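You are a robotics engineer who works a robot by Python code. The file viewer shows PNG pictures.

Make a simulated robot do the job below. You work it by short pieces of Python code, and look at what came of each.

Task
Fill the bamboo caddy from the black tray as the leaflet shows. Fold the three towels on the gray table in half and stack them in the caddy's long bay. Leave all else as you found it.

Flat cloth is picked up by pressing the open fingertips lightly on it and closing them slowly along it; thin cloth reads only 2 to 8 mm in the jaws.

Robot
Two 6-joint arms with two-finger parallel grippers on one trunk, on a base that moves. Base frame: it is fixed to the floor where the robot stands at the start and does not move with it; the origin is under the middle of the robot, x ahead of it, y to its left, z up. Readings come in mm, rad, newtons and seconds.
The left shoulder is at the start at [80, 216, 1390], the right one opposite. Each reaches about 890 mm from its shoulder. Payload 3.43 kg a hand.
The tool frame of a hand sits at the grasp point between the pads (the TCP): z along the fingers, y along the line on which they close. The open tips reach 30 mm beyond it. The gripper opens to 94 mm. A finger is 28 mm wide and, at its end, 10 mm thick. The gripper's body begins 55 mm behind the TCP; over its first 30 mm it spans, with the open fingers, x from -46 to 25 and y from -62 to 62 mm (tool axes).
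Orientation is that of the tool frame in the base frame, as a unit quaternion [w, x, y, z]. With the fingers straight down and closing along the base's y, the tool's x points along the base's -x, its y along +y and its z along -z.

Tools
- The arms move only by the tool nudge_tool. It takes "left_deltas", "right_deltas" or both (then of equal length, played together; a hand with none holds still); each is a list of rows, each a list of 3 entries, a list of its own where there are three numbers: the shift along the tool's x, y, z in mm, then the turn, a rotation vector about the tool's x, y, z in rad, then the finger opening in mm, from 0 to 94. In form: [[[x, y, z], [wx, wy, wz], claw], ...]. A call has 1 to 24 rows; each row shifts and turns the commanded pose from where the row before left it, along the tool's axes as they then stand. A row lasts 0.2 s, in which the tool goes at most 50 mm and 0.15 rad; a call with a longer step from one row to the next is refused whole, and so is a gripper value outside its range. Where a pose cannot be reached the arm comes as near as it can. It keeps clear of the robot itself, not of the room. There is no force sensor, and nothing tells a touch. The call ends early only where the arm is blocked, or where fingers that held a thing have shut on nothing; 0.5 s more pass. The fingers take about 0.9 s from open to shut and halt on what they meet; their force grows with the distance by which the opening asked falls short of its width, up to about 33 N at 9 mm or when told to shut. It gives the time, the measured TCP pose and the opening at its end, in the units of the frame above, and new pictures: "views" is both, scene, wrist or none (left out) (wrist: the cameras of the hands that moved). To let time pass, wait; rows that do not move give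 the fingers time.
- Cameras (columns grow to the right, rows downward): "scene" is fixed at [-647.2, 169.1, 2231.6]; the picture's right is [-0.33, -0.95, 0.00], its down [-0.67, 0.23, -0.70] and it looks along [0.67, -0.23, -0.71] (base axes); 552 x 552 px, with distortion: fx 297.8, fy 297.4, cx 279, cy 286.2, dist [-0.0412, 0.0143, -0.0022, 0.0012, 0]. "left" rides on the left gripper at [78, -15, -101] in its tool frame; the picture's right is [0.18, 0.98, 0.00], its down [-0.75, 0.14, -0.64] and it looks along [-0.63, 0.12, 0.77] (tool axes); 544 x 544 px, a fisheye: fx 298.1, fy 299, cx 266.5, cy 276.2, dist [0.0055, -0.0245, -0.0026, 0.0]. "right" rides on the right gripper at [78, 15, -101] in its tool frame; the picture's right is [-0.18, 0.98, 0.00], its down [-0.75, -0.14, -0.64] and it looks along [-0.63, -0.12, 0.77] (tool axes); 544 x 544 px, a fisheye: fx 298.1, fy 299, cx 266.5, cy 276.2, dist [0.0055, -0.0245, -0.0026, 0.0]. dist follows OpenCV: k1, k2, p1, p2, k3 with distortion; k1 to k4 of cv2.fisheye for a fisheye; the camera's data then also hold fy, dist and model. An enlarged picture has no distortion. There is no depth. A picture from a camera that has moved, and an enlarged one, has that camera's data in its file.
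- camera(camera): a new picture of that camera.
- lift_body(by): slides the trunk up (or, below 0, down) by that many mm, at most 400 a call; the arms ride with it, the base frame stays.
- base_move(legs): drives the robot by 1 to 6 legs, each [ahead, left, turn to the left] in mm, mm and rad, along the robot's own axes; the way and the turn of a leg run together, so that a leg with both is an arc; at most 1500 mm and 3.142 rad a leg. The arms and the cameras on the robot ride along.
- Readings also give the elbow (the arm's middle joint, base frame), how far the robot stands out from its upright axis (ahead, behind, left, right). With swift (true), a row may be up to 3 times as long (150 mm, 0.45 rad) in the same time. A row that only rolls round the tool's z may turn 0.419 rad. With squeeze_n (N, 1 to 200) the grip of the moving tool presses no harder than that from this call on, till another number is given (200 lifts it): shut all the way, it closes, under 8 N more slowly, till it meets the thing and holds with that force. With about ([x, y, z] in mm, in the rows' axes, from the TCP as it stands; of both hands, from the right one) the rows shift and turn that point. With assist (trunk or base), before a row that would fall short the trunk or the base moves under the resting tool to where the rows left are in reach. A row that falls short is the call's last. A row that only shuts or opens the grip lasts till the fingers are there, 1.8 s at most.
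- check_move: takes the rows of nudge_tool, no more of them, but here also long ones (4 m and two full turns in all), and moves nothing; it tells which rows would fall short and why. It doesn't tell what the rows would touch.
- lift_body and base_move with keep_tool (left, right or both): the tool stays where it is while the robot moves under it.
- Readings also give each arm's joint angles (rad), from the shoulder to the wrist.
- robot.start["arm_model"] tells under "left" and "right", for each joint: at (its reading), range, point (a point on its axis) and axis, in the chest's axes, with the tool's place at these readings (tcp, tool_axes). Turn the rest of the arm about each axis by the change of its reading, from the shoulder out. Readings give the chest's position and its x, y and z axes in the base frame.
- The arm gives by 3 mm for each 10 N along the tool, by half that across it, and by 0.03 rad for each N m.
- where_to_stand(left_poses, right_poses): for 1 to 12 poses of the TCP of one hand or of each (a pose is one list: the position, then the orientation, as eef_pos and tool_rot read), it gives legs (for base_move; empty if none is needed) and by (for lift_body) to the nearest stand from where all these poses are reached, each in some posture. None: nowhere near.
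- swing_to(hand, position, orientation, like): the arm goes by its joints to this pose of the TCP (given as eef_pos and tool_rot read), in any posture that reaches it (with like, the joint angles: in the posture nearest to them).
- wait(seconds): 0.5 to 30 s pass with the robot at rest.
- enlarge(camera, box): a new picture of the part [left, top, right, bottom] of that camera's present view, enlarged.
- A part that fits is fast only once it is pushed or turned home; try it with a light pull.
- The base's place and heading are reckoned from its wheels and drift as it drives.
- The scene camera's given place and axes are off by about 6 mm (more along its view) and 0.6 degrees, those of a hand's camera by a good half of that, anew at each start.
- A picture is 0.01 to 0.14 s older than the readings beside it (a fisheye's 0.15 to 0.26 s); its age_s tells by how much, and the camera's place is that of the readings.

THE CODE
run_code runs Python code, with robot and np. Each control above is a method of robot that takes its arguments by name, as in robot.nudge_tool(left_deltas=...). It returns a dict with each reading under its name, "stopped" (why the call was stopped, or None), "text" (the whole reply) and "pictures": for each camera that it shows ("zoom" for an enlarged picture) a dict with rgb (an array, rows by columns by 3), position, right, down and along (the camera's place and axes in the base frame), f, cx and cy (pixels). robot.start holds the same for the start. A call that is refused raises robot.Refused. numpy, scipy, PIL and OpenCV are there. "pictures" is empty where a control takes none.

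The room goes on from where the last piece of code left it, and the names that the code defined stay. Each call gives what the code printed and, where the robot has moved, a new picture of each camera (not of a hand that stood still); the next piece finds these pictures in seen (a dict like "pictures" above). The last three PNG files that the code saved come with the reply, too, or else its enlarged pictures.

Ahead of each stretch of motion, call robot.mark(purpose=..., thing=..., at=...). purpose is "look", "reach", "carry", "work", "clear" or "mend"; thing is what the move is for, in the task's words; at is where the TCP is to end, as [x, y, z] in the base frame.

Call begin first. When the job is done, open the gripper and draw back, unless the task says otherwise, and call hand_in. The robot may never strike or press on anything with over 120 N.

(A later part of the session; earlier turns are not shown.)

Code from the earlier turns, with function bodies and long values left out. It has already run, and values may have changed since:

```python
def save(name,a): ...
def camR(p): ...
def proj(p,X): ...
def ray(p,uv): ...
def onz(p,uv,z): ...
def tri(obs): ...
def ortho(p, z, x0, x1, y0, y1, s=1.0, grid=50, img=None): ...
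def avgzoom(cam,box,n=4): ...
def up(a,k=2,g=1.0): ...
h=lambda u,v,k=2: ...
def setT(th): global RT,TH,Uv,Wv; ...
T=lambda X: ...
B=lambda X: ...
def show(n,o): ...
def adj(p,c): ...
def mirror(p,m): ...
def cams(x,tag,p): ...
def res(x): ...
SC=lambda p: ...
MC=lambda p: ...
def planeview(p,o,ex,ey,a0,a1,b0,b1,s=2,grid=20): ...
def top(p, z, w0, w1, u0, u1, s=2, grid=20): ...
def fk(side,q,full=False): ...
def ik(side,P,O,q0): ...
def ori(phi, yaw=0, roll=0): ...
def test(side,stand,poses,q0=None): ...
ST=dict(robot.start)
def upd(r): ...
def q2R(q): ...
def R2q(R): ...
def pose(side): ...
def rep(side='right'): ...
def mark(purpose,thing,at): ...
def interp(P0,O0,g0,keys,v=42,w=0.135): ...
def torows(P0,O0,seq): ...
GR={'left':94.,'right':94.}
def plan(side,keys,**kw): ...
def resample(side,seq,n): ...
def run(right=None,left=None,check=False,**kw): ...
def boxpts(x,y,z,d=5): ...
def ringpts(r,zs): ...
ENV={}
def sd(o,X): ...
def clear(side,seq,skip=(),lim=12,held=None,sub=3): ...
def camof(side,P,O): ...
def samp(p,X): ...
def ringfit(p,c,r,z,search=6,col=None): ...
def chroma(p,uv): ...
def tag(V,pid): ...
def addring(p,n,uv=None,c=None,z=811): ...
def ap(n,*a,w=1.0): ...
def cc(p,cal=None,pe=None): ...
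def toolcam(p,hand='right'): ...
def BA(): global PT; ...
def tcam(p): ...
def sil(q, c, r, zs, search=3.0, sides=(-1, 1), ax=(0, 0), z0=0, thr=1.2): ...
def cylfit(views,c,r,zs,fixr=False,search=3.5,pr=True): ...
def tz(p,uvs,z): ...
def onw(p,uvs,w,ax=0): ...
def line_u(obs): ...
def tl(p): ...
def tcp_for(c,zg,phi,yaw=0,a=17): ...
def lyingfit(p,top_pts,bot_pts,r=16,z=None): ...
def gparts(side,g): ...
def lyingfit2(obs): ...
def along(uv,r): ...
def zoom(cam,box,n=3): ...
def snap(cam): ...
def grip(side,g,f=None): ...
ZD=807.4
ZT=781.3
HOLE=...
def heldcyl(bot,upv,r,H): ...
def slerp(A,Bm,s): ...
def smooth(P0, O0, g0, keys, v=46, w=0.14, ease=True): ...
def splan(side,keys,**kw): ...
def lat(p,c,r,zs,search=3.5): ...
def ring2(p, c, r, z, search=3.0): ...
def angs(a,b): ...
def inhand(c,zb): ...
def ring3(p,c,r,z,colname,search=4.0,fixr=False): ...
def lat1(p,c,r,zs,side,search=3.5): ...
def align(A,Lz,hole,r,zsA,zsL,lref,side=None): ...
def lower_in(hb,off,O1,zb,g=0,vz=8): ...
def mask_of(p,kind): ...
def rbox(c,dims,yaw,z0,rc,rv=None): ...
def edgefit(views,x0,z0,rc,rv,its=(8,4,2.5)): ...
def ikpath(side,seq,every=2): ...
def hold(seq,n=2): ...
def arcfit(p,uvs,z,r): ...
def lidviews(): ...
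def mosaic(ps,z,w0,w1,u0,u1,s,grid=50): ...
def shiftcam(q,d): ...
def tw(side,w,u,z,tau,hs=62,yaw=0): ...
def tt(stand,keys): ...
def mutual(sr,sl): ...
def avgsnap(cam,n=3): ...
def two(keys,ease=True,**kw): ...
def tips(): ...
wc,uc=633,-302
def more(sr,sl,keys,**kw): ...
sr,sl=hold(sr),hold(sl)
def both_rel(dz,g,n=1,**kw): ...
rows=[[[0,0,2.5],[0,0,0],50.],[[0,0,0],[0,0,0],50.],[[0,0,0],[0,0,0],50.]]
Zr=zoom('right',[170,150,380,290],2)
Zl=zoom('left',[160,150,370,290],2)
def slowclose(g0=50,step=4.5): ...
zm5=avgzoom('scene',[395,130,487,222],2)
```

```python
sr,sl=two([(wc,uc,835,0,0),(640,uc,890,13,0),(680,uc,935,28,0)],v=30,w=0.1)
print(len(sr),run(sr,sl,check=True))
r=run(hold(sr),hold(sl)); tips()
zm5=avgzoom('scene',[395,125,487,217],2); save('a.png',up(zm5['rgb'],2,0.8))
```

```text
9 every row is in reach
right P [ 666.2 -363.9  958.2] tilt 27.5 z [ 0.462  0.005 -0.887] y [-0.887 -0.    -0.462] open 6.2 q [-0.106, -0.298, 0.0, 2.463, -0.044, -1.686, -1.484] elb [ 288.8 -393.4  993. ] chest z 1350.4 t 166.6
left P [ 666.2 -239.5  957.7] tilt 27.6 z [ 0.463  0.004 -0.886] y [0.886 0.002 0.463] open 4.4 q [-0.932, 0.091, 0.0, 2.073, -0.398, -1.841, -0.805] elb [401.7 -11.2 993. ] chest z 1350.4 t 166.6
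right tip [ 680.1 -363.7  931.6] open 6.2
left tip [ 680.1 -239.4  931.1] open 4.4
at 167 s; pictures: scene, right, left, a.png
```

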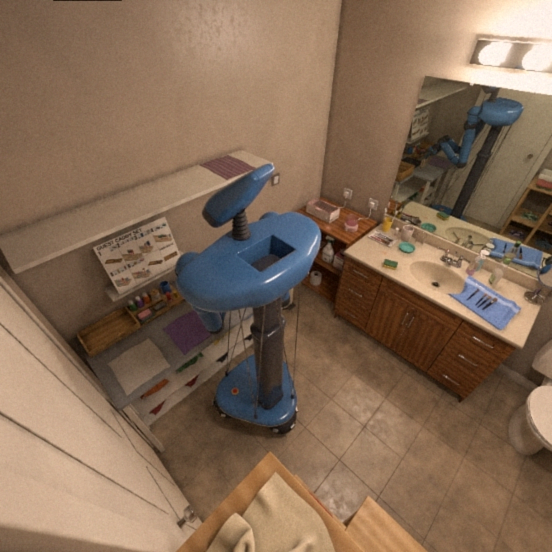

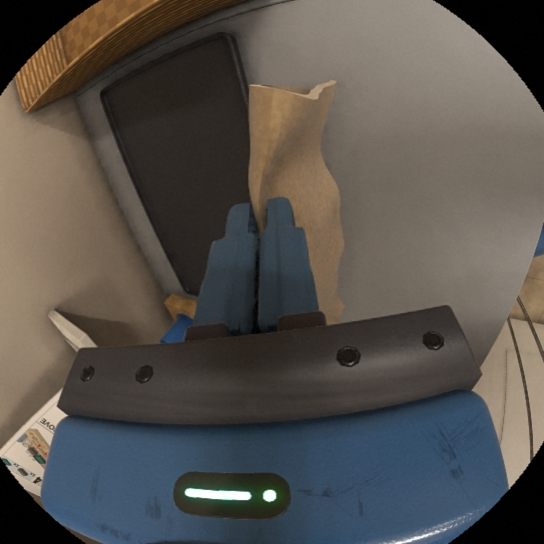

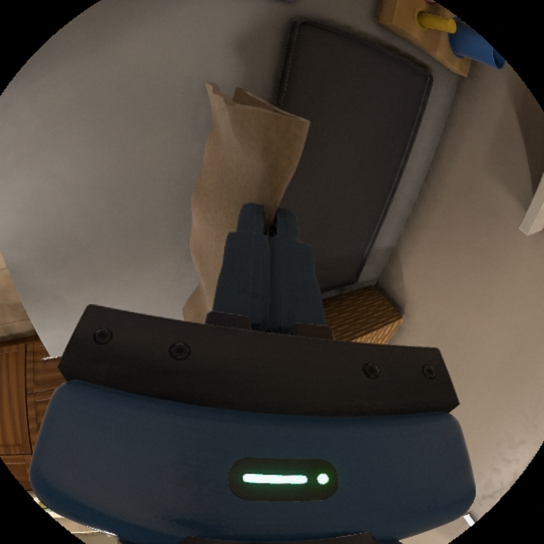

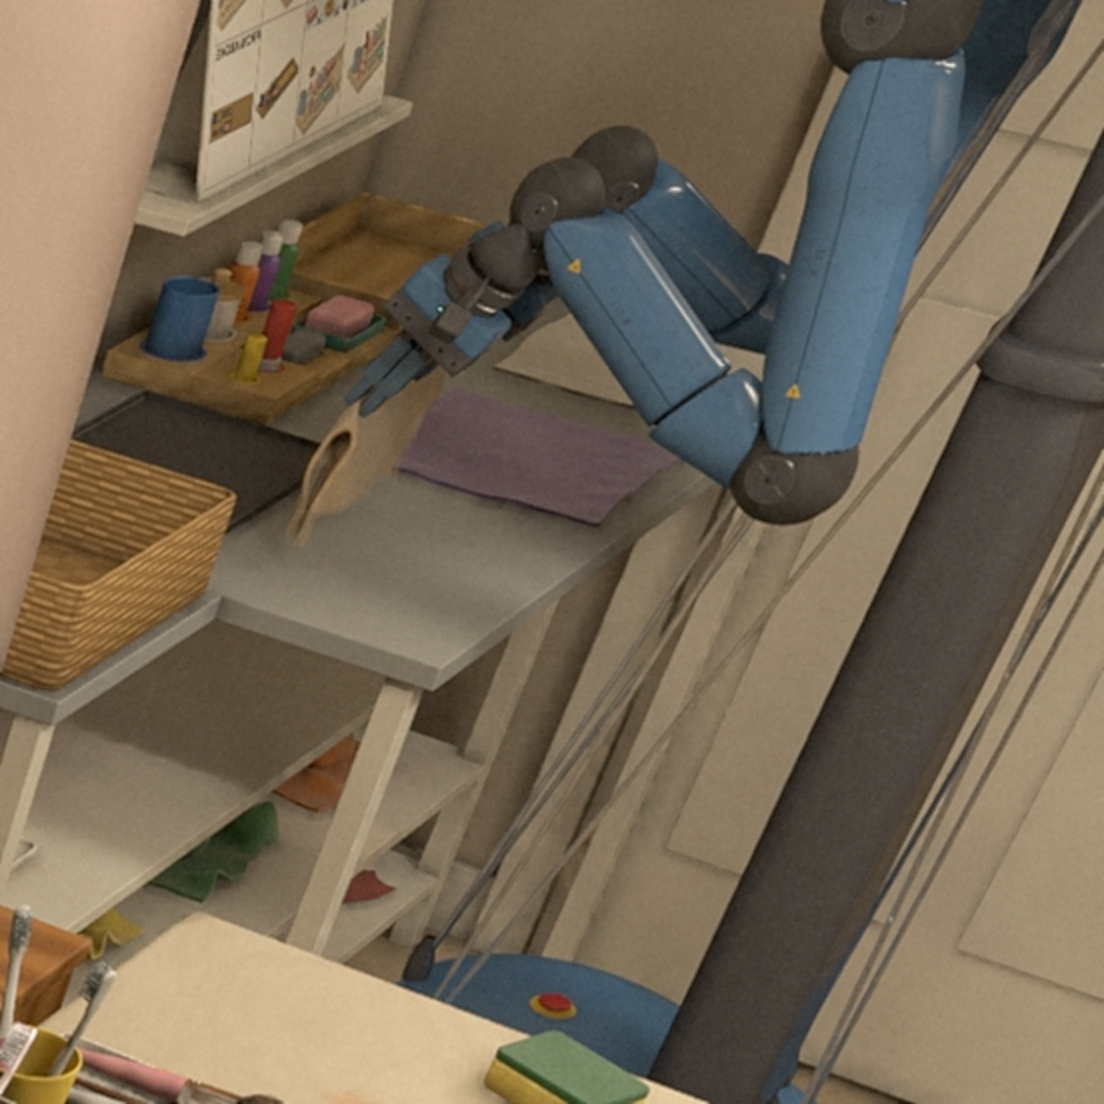

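```python
mark('carry','tan towel',tw('right',900,400,805,25)[0])
r=upd(robot.base_move(legs=[[3,393,0]])); rep('right');rep('left'); tips(); print(T([*ST['robot x, y, heading'][:2],0]),ST['robot x, y, heading'],ST['stands out'])
sr,sl=two([(720,300,950,36,0),(790,385,962,45,0),(880,398,965,52,0)],v=42)
clear('right',sr,lim=30);clear('left',sl,lim=30);print(len(sr),run(sr,sl,check=True))
```

```text
right P [666.9  35.  957.9] tilt 27.5 z [ 0.462 -0.    -0.887] y [-0.887 -0.009 -0.462] open 6.2 q [-0.113, -0.297, 0.0, 2.461, -0.052, -1.686, -1.484] elb [289.8   1.1 993. ] chest z 1350.4 t 170.7
left P [665.7 159.4 958. ] tilt 27.7 z [ 0.465  0.002 -0.885] y [0.885 0.009 0.465] open 4.4 q [-0.932, 0.087, 0.0, 2.077, -0.398, -1.838, -0.803] elb [399.6 385.9 993. ] chest z 1350.4 t 170.7
right tip [680.8  35.  931.3] open 6.2
left tip [679.6 159.5 931.4] open 4.4
[278.2 225.6   0. ] [151.2, 324.7, 0.458] [410.0, 410.0, 380.0, 340.0]
  clearance: []
  clearance: [(26.0, ('cam', 'side'), 11.0)]
12 every row is in reach
at 172 s; pictures: scene, right, left
```

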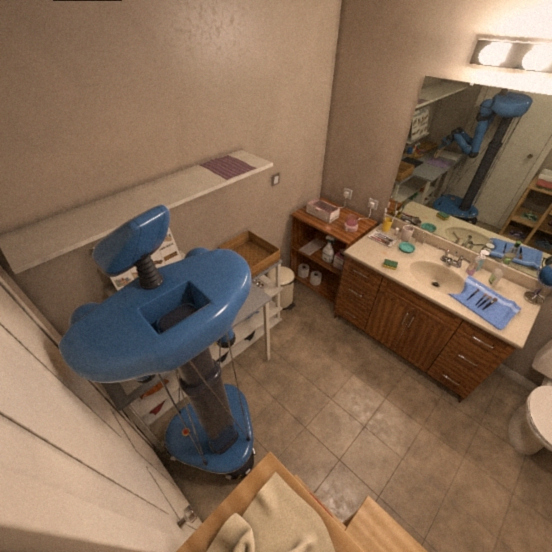

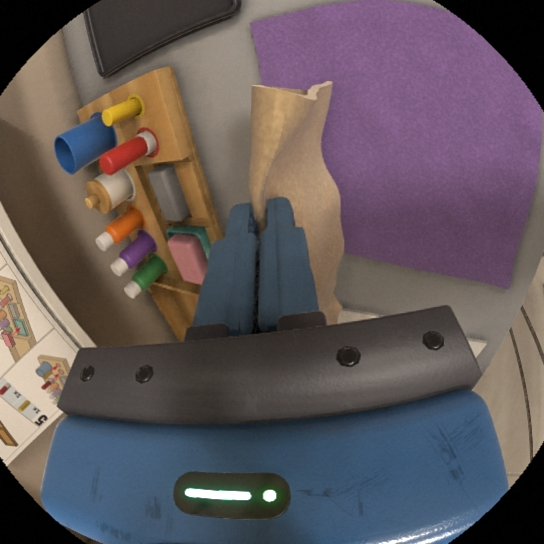

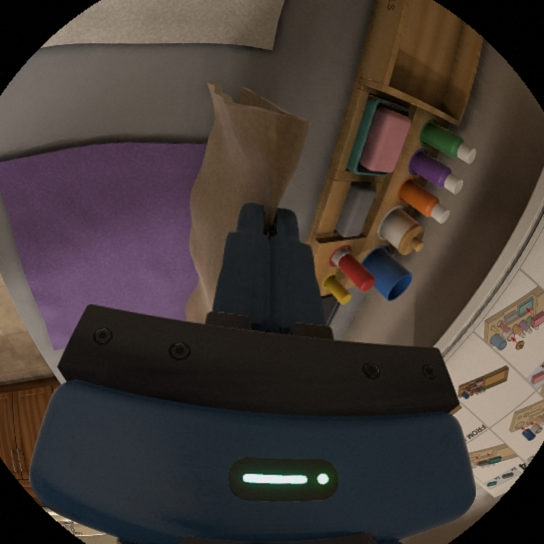

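```python
upd(robot.wait(seconds=0.5))
Zl=zoom('left',[330,0,500,200]);Zr=zoom('right',[50,50,230,230]);Zr2=zoom('right',[20,250,200,430]);Zl2=zoom('left',[200,0,480,60])
save('a.png',np.hstack([top(cc(Zl),823,820,1080,180,460,2.4,20),top(cc(Zr),807.4,820,1080,-100,140,2.4,20)]))
save('b.png',up(Zr2['rgb'],2,0.8));save('c.png',up(Zl2['rgb'],1.5,0.7))
print(ring3(Zr,HOLE['Y'],16.2,ZD,'hY',6),ring3(Zr,HOLE['R'],20.1,ZD,'hR',6))
```

```text
(array([903.80623516, -34.80202073]), np.float64(15.60500547767905), 39, np.float64(0.2641199234311058)) (array([902.25457896,  13.6562803 ]), np.float64(20.046604550600858), 69, np.float64(0.08696696840542906))
at 173 s; pictures: scene, a.png, b.png, c.png
```

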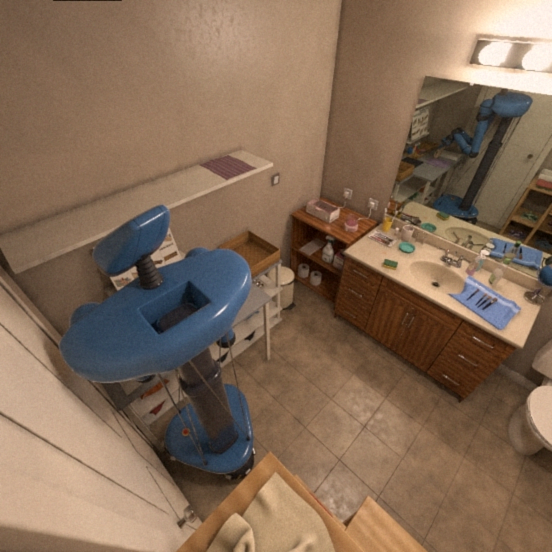

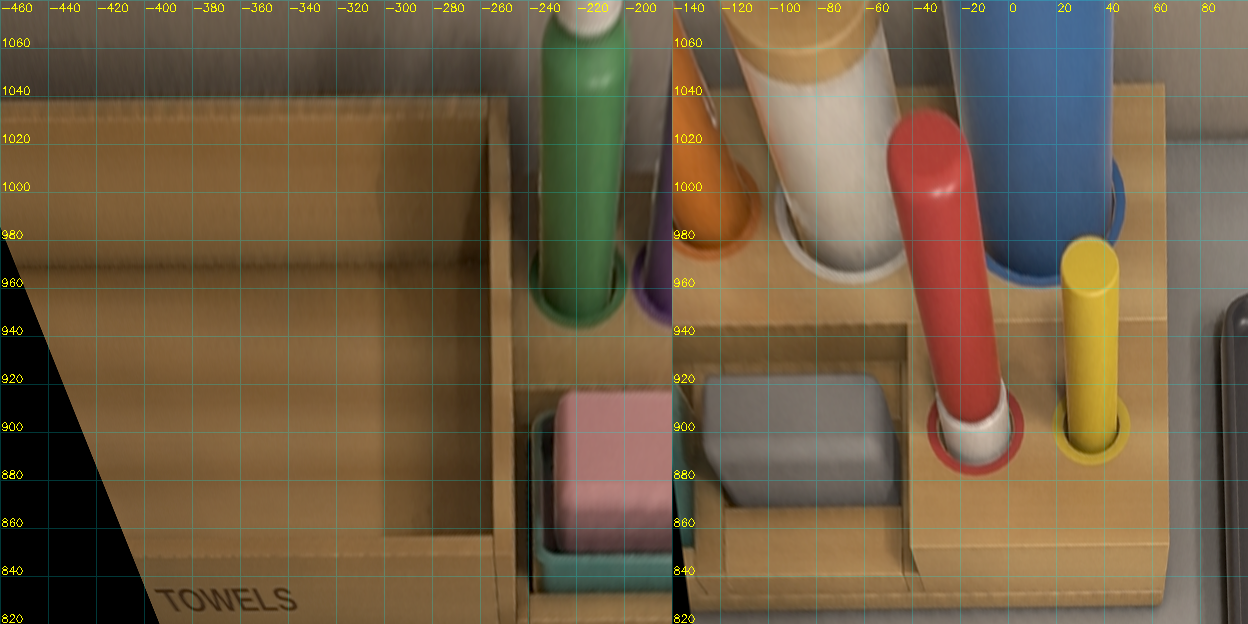

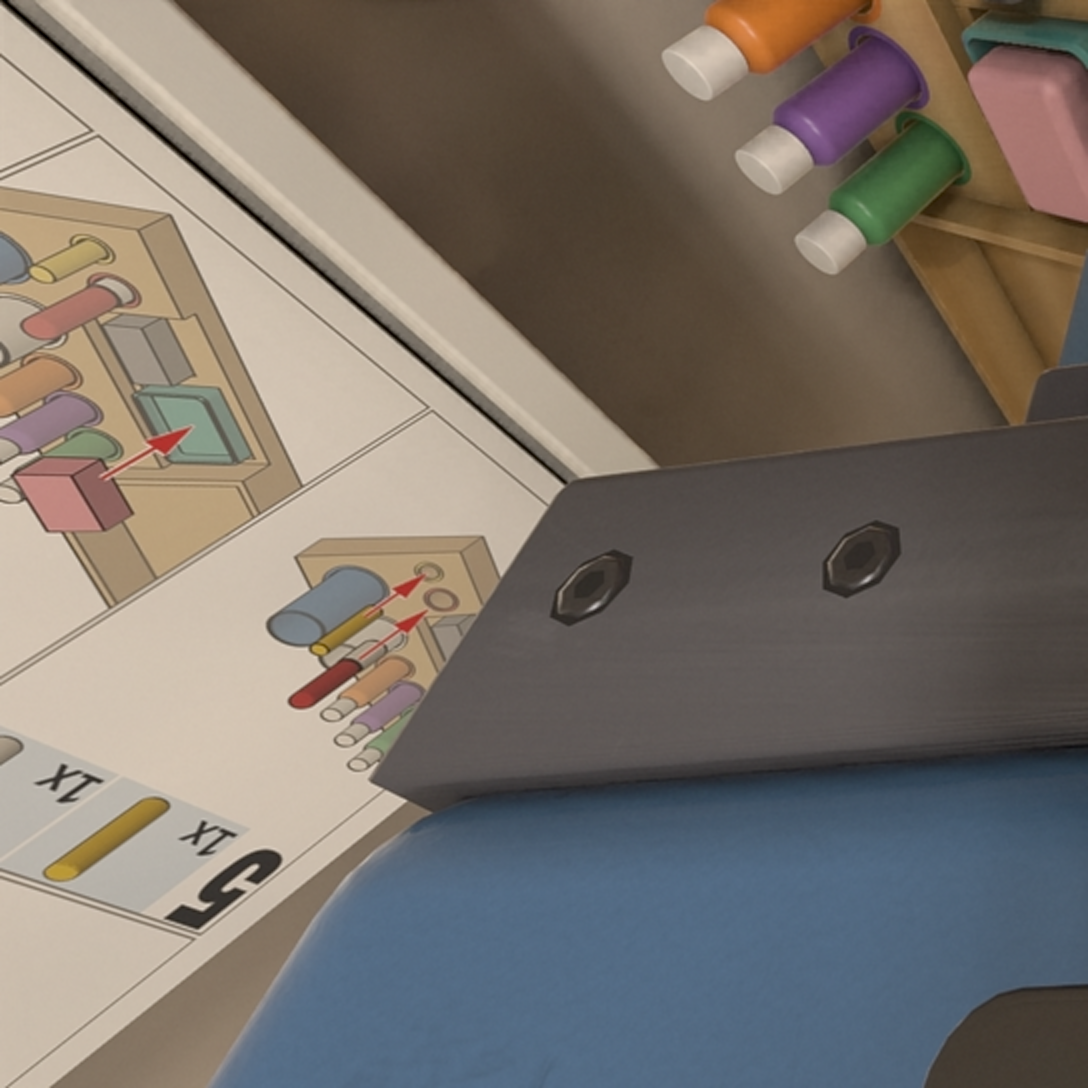

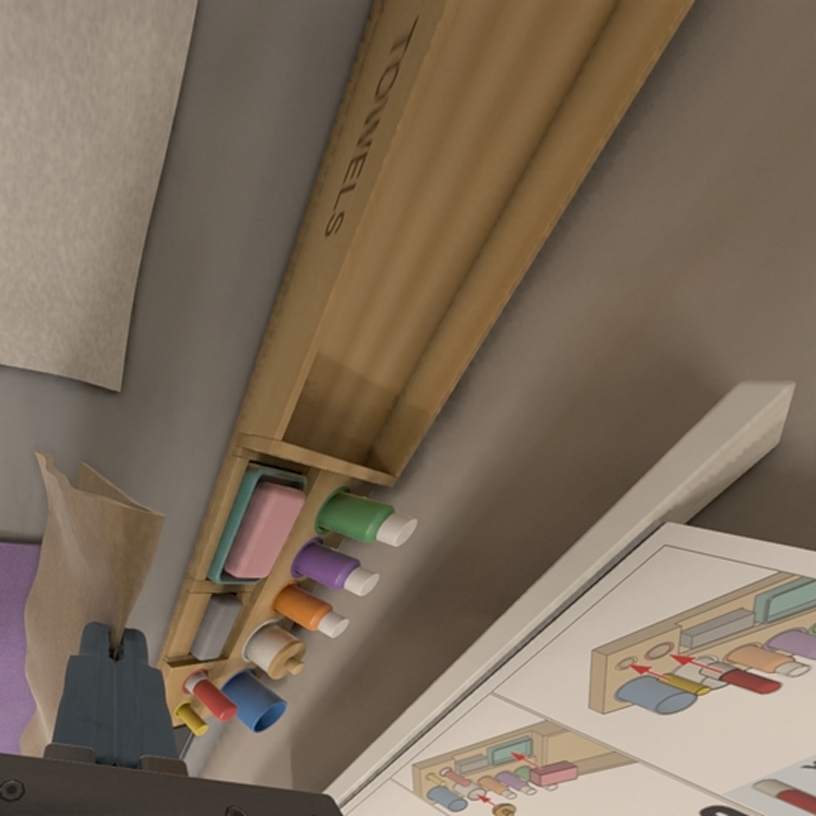

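```python
print(onw(Zl2,[(737*4/3,381*4/3),(795*4/3,381*4/3)],937))
sr,sl=two([(720,300,950,36,0),(780,380,962,45,0),(870,392,965,52,0)],v=42)
r=run(hold(sr),hold(sl)); tips()
Zl=zoom('left',[150,0,400,120]); Ar=avgsnap('right');Al=avgsnap('left')
zm5=avgzoom('scene',[385,100,477,192],2); save('a.png',up(zm5['rgb'],2,0.8))
save('b.png',np.hstack([top(cc(Al),823,780,1080,200,640,1.6,20),top(cc(Ar),823,780,1080,200,640,1.6,20)]))
save('c.png',up(Zl['rgb'],1.5,0.7))
```

```text
[[937.  306.6 983.5]
 [937.  306.8 998. ]]
right P [846.2 330.9 983.6] tilt 51.7 z [ 0.785 -0.001 -0.62 ] y [-0.62   0.002 -0.785] open 4.3 q [-0.778, 0.326, 0.0, 1.653, -0.613, -1.302, -0.834] elb [ 468.   115.5 1019. ] chest z 1350.4 t 175.3
left P [846.8 454.  983.2] tilt 51.9 z [ 0.787  0.002 -0.616] y [ 0.616 -0.002  0.787] open 4.3 q [0.038, -0.016, 0.0, 2.096, 0.033, -1.176, -1.611] elb [390.1 441.7 988. ] chest z 1350.4 t 175.3
right tip [869.8 330.9 965. ] open 4.3
left tip [870.5 454.1 964.7] open 4.3
at 176 s; pictures: scene, right, left, a.png, b.png, c.png
```

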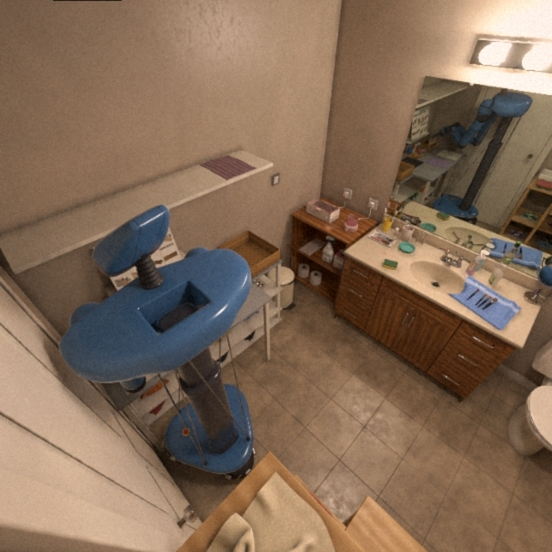

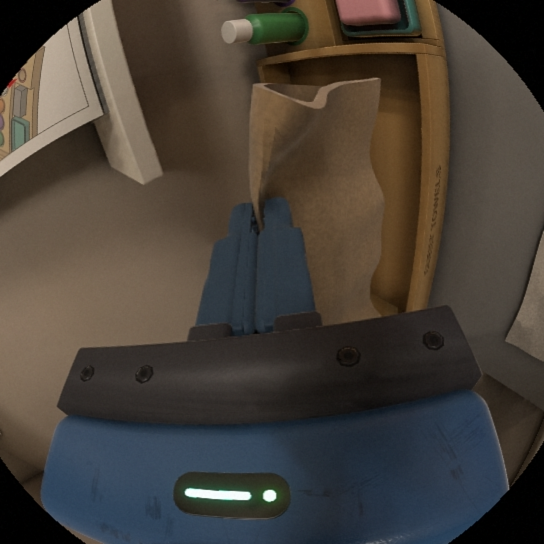

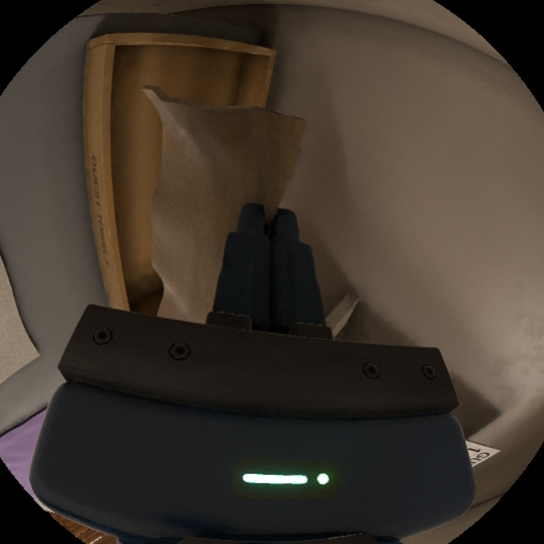

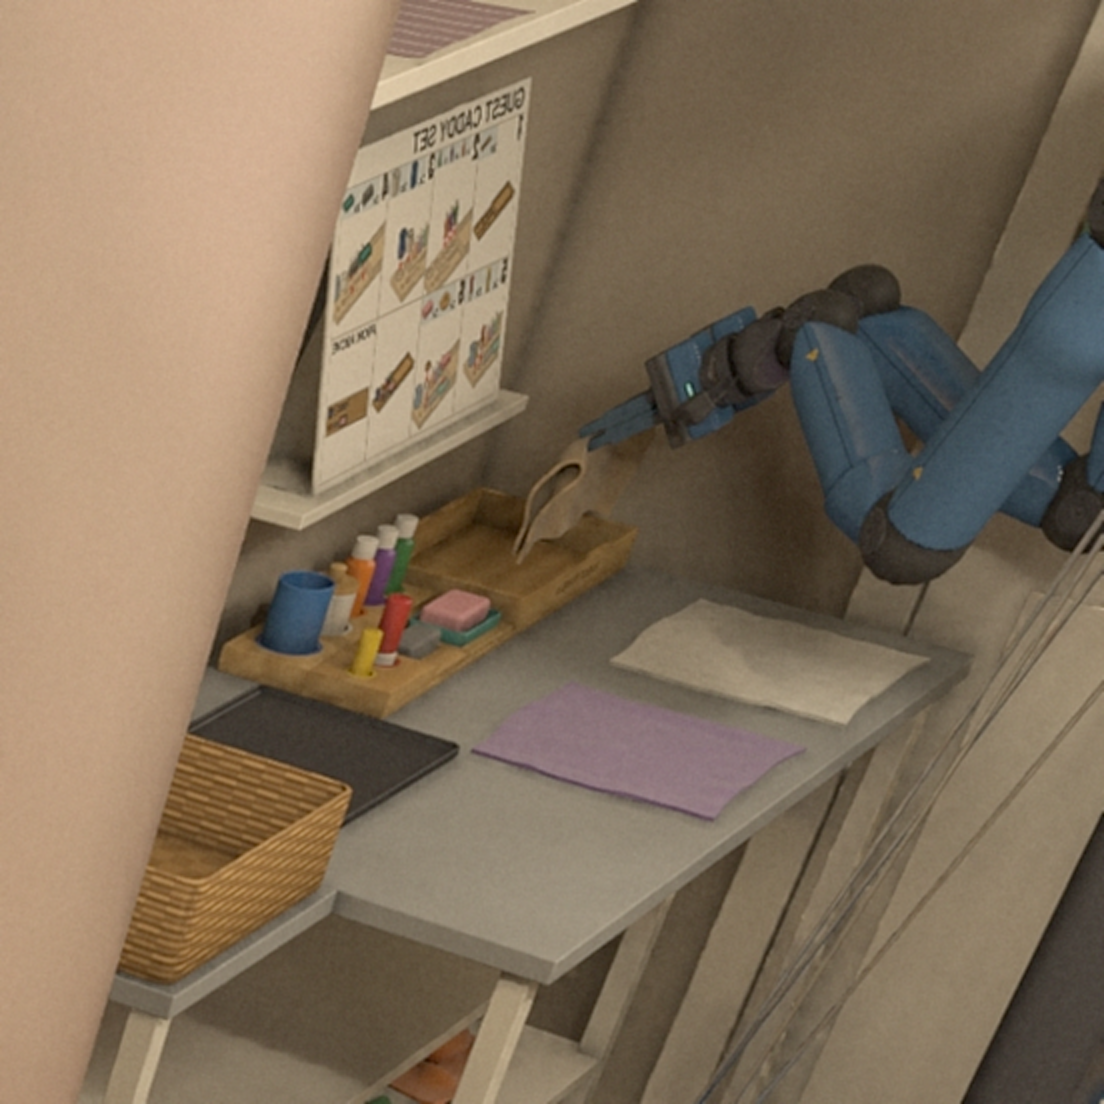

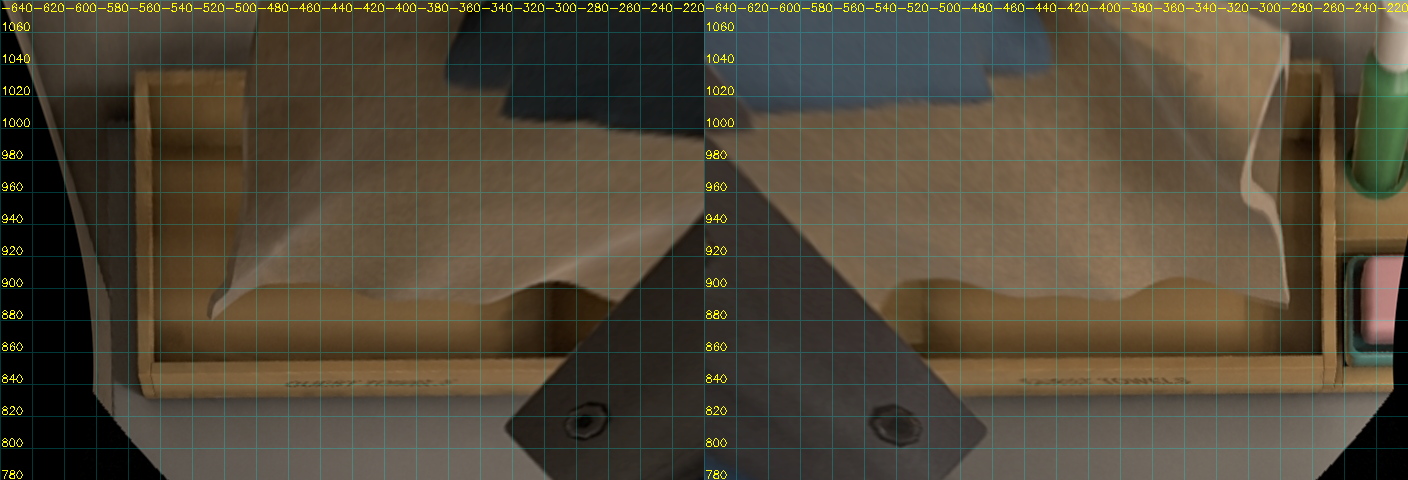

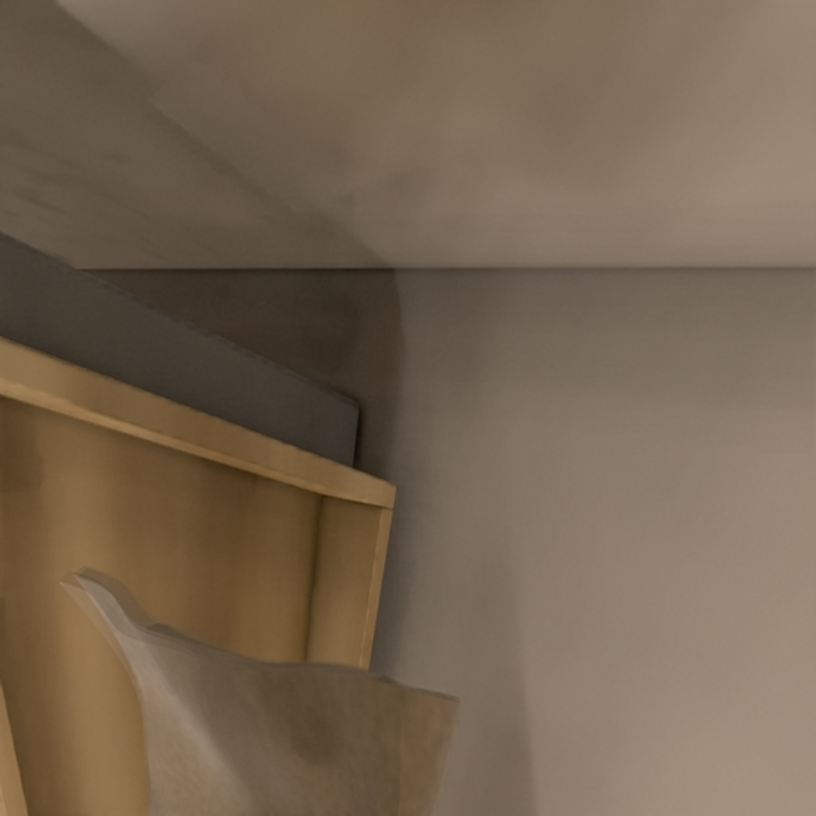

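```python
print('side wall',onw(Zl,[(600*4/3,267*4/3),(200*4/3,268*4/3)],1066))
ENV['ledge']=('box',(937,-226,983.5),(1069,307,999)); ENV['side']=('box',(-500,595,0),(1100,700,2000))
ENV.update(bayR=('box',(849,246,ZT),(1040,255,823)),bayF=('box',(848,246,ZT),(857,555,823)),bayL=('box',(849,546,ZT),(1040,555,823)),bayB=('box',(1030,246,ZT),(1040,555,823)),bayG=('box',(849,246,ZT),(1040,555,787.3)))
UC=407
sr,sl=two([(930,UC,950,55,0),(985,UC,932,55,0),(1000,UC,915,55,0)],v=30)
sr,sl=hold(sr,1),hold(sl,1)
sr,sl=more(sr,sl,[(996,UC,904,55,0,12),(956,UC,865,46,0,15),(925,UC,833,36,0,15)])
clear('right',sr,lim=25);clear('left',sl,lim=25);print(len(sr),run(sr,sl,check=True))
mark('carry','tan towel',tw('right',900,UC,808,25)[0])
r=run(hold(sr,1),hold(sl,1)); tips()
zm5=avgzoom('scene',[395,115,460,180],2); save('a.png',up(zm5['rgb'],1.5,0.8))
```

```text
side wall [[1066.   625.1  876.1]
 [1066.   624.8  654.7]]
  clearance: [(13.0, ('body', 'ledge'), 4.7), (24.1, ('fing', 'ledge'), 4.0)]
  clearance: [(22.0, ('cam', 'side'), 3.0)]
16 every row is in reach
right P [907.7 345.  857.5] tilt 36.4 z [ 0.593  0.002 -0.805] y [-0.805 -0.002 -0.593] open 4.3 q [-0.665, 0.564, 0.0, 0.993, -0.429, -1.072, -0.794] elb [ 537.5  148.4 1064. ] chest z 1350.4 t 180.0
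left P [906.8 468.6 858.1] tilt 36.2 z [ 0.591 -0.006 -0.807] y [ 0.807 -0.001  0.591] open 4.3 q [0.066, 0.201, 0.0, 1.552, 0.051, -1.121, -1.649] elb [ 467.4  447.4 1003. ] chest z 1350.4 t 180.0
right tip [925.5 345.1 833.4] open 4.3
left tip [924.5 468.4 833.9] open 4.3
at 180 s; pictures: scene, right, left, a.png
```

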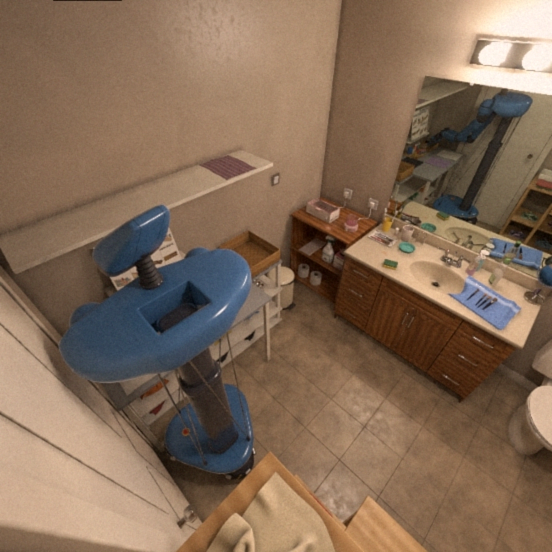

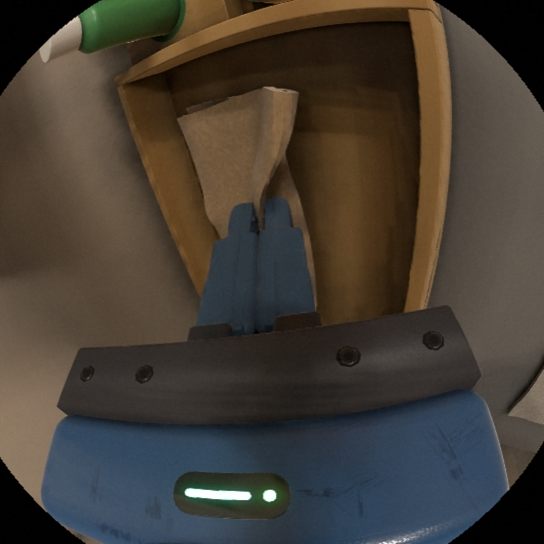

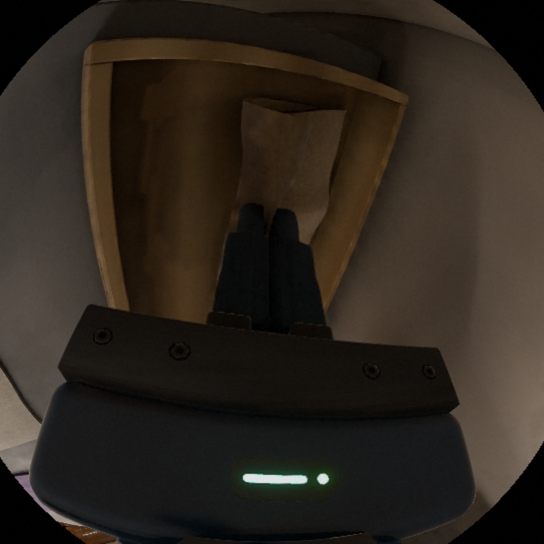

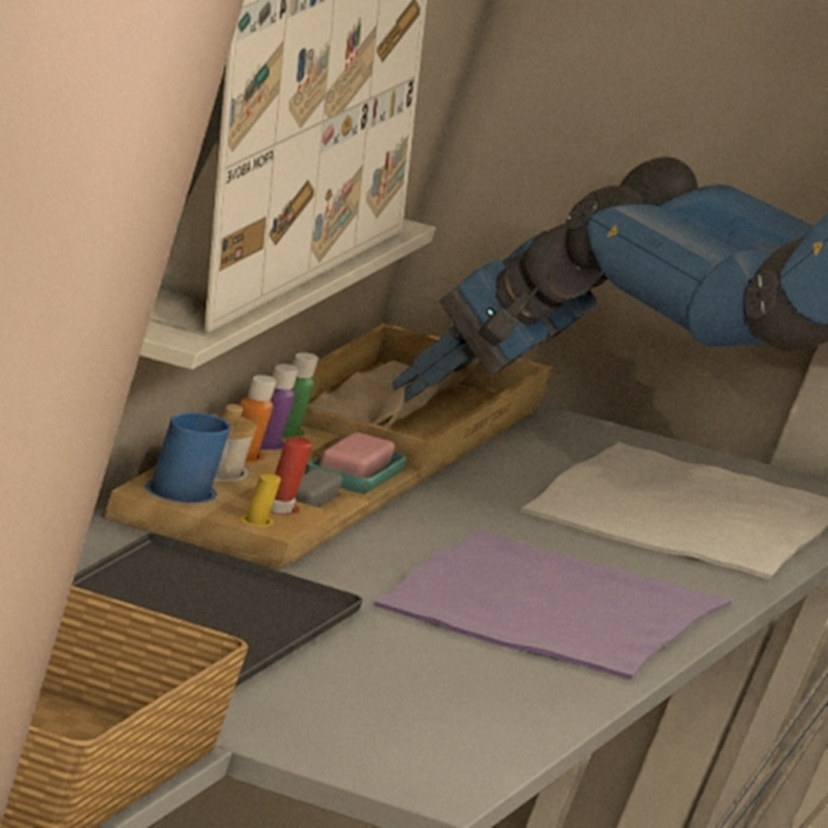

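```python
Ar=avgsnap('right');Al=avgsnap('left')
save('b.png',np.hstack([top(cc(Al),792,840,1060,330,570,2.6,20),top(cc(Ar),792,840,1060,230,470,2.6,20)]))
```

```text
at 180 s; pictures: b.png
```

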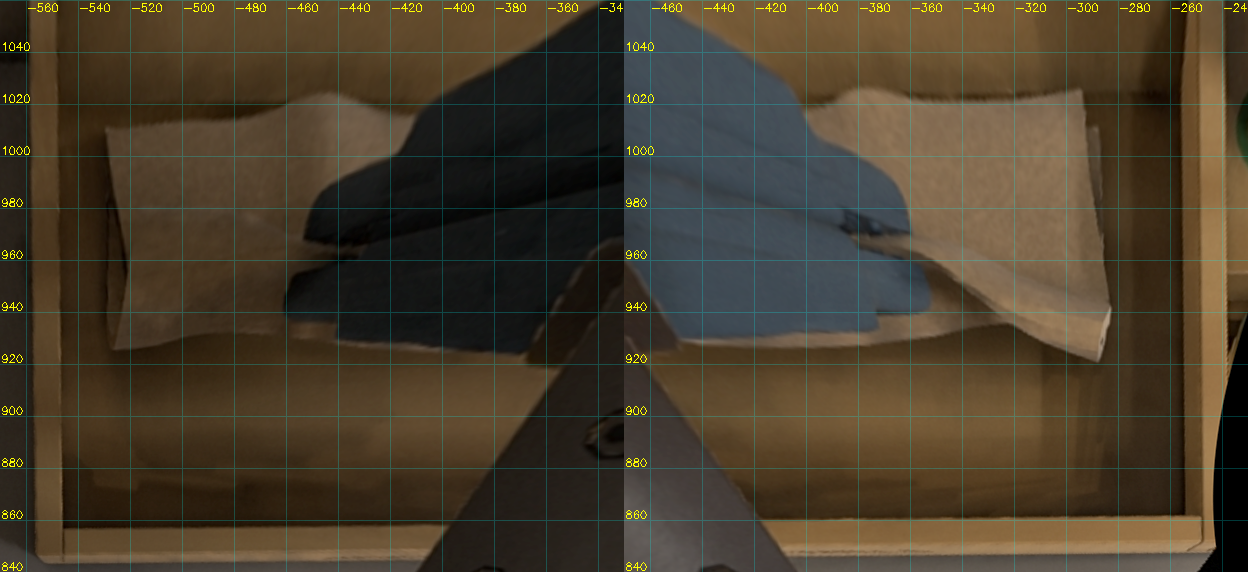

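```python
sr,sl=two([(900,UC,818,24,0),(888,UC,803,13,0)],v=16,w=0.09)
clear('right',sr+[(sr[-1][0],sr[-1][1],16)],lim=15);clear('left',sl+[(sl[-1][0],sl[-1][1],16)],lim=15);print(len(sr),run(sr,sl,check=True))
r=run(hold(sr,1),hold(sl,1)); tips()
Ar=avgsnap('right');Al=avgsnap('left')
save('b.png',np.hstack([top(cc(Al),794,840,1060,330,570,2.6,20),top(cc(Ar),794,840,1060,230,470,2.6,20)]))
```

```text
clearance: [(3.1, ('fing', 'bayF'), 7.0), (11.7, ('fing', 'bayG'), 7.0)]
  clearance: [(3.1, ('fing', 'bayF'), 7.0), (11.7, ('fing', 'bayG'), 7.0)]
7 every row is in reach
right P [881.6 345.1 833. ] tilt 12.9 z [ 0.223 -0.004 -0.975] y [-0.975  0.001 -0.223] open 4.3 q [-0.613, 0.742, 0.0, 0.705, -0.138, -1.271, -0.925] elb [ 582.9  166.3 1109. ] chest z 1350.4 t 181.9
left P [881.8 468.6 832.3] tilt 13.1 z [ 0.226 -0.001 -0.974] y [0.974 0.003 0.226] open 4.2 q [0.058, 0.346, 0.0, 1.372, 0.014, -1.491, -1.627] elb [ 516.6  450.1 1022. ] chest z 1350.4 t 181.9
right tip [888.3 344.9 803.8] open 4.3
left tip [888.5 468.5 803.1] open 4.2
at 182 s; pictures: scene, right, left, b.png
```

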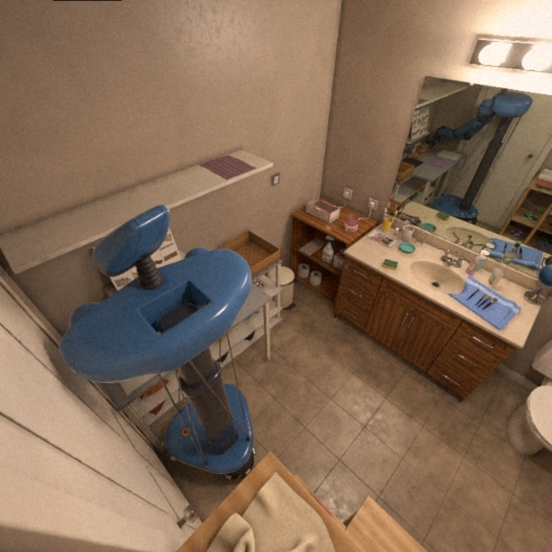

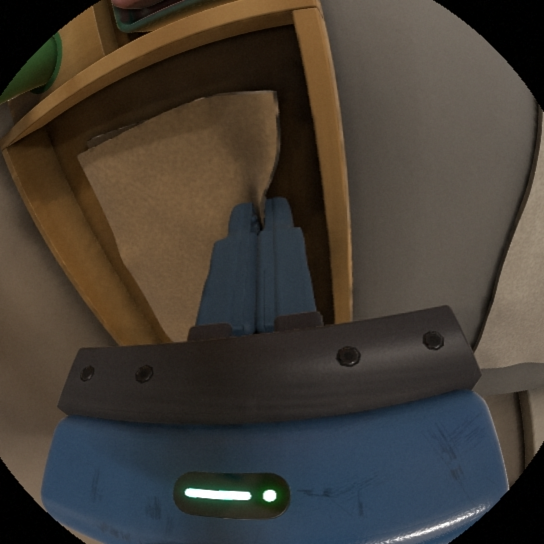

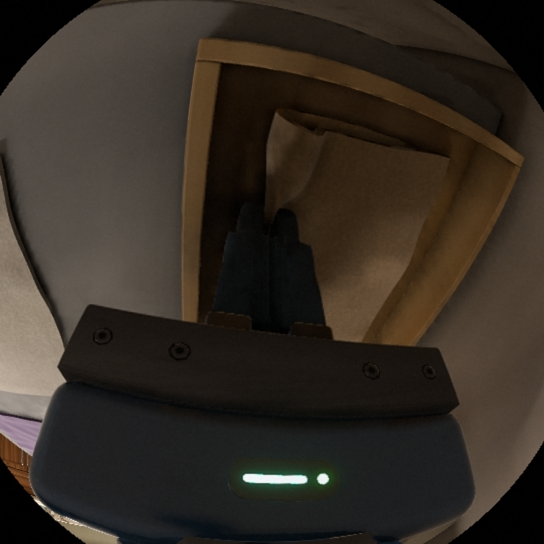

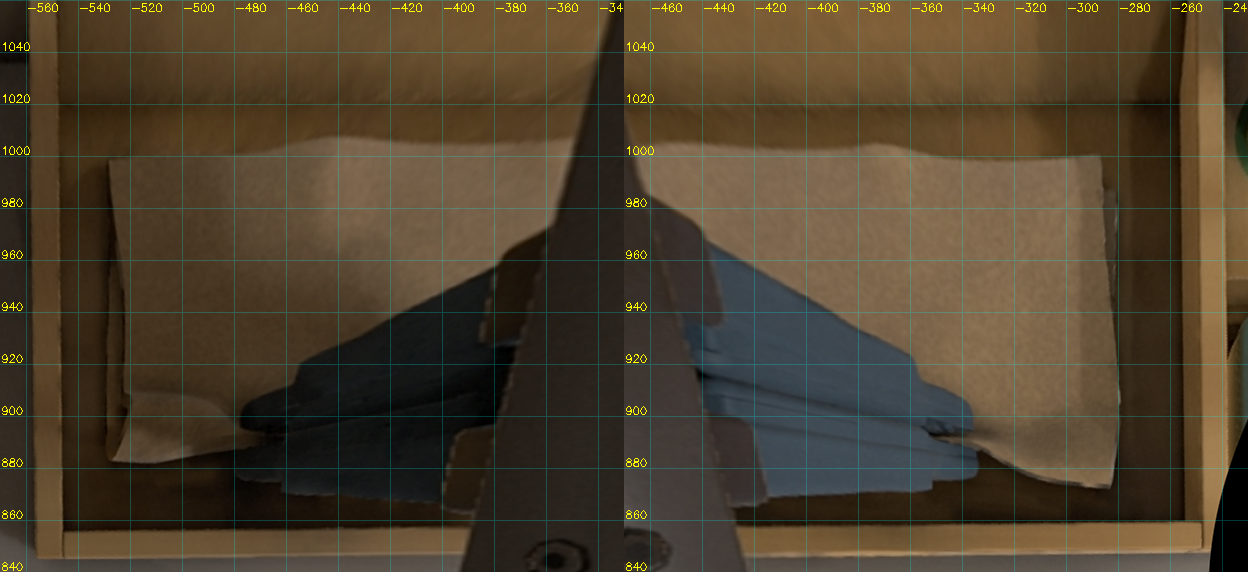

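```python
print(tips()); print(GR)
```

```text
right tip [888.3 344.9 803.8] open 4.3
left tip [888.5 468.5 803.1] open 4.2
None
{'left': 0.0, 'right': 0.0}
at 182 s; pictures: none, as the robot has not moved
```

```python
pl=avgsnap('left'); pr=avgsnap('right'); ps=avgsnap('scene')
save('a.png',np.hstack([pl['rgb'],pr['rgb']])); save('b.png',up(ps['rgb'],2,1.0) if True else ps['rgb'])
print(ENV.keys())
```

```text
dict_keys(['table', 'wall', 'side', 'ledge', 'leaf', 'deck', 'bayR', 'bayF', 'bayL', 'bayB', 'basket', 'tray', 'tan', 'tray.b', 'tray.l', 'tray.f', 'deck.f', 'deck.r', 'green', 'purple', 'purple.c', 'green.c', 'orange', 'orange.c', 'blue', 'jar', 'gbox', 'dish', 'yellow', 'red', 'lid', 'knob', 'soap', 'bayG'])
at 182 s; pictures: a.png, b.png
```

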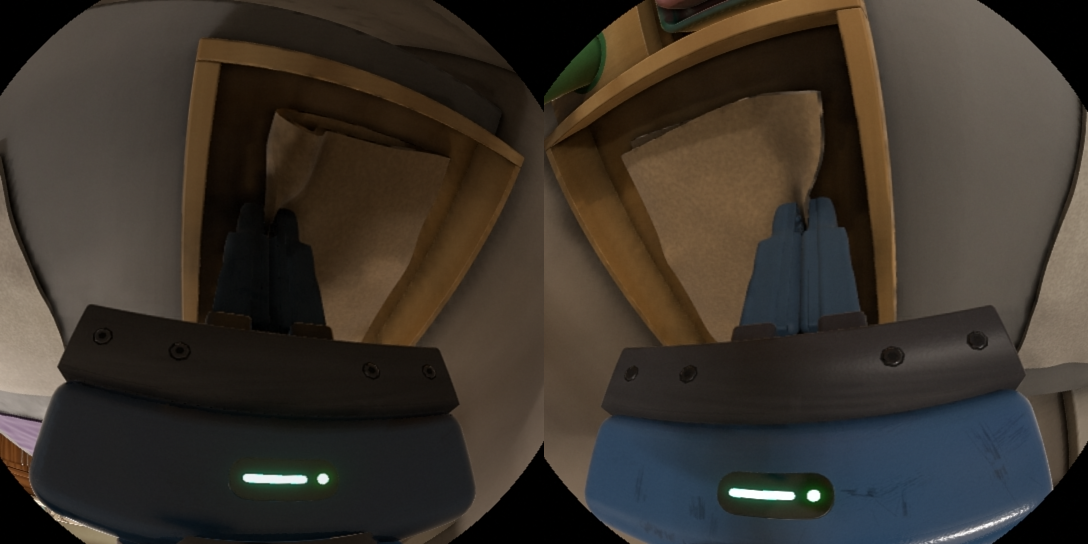

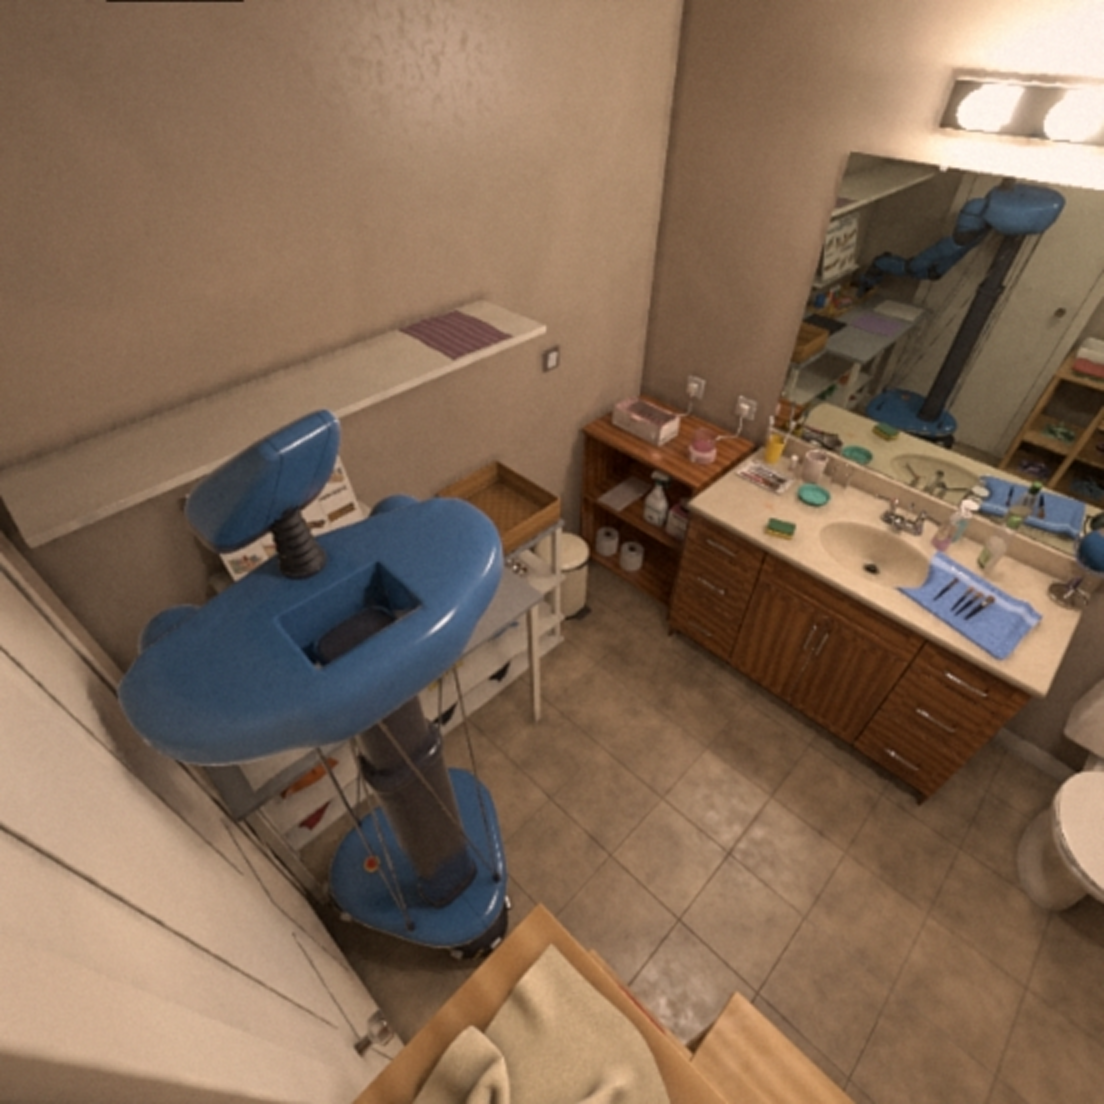

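```python
seqs={s:plan(s,[(*tw(s,890,UC,804,13),16)]) for s in('right','left')}
sr,sl=hold(seqs['right'],2),hold(seqs['left'],2)
sr,sl=more(sr,sl,[(893,UC,816,13,18,12),(893,UC,838,13,20,22),(885,UC,868,14,30,32)])
for s,q in(('right',sr),('left',sl)): clear(s,q,skip=('tan',),lim=8)
print(run(sr,sl,check=True))
mark('clear','tan towel',(tw('right',885,UC,868,14)[0]))
r=run(hold(sr,1),hold(sl,1)); tips()
pl=avgsnap('left'); pr=avgsnap('right')
save('a.png',up(np.hstack([pl['rgb'],pr['rgb']]),1.5,0.8))
```

```text
clearance: [(5.3, ('fing', 'bayF'), 2.0)]
  clearance: [(5.3, ('fing', 'bayF'), 2.0)]
every row is in reach
right P [877.8 343.9 896. ] tilt 13.9 z [ 0.24   0.005 -0.971] y [-0.971  0.003 -0.24 ] open 30.2 q [-0.618, 0.672, 0.0, 1.031, -0.138, -1.503, -0.953] elb [ 567.3  157.2 1090. ] chest z 1350.3 t 184.0
left P [878.2 469.3 896. ] tilt 13.7 z [ 0.237 -0.001 -0.971] y [0.971 0.003 0.237] open 30.2 q [0.059, 0.351, 0.0, 1.566, 0.016, -1.677, -1.627] elb [ 517.9  450.6 1023. ] chest z 1350.3 t 184.0
right tip [885.  344.  866.9] open 30.2
left tip [885.3 469.3 866.9] open 30.2
at 184 s; pictures: scene, right, left, a.png
```

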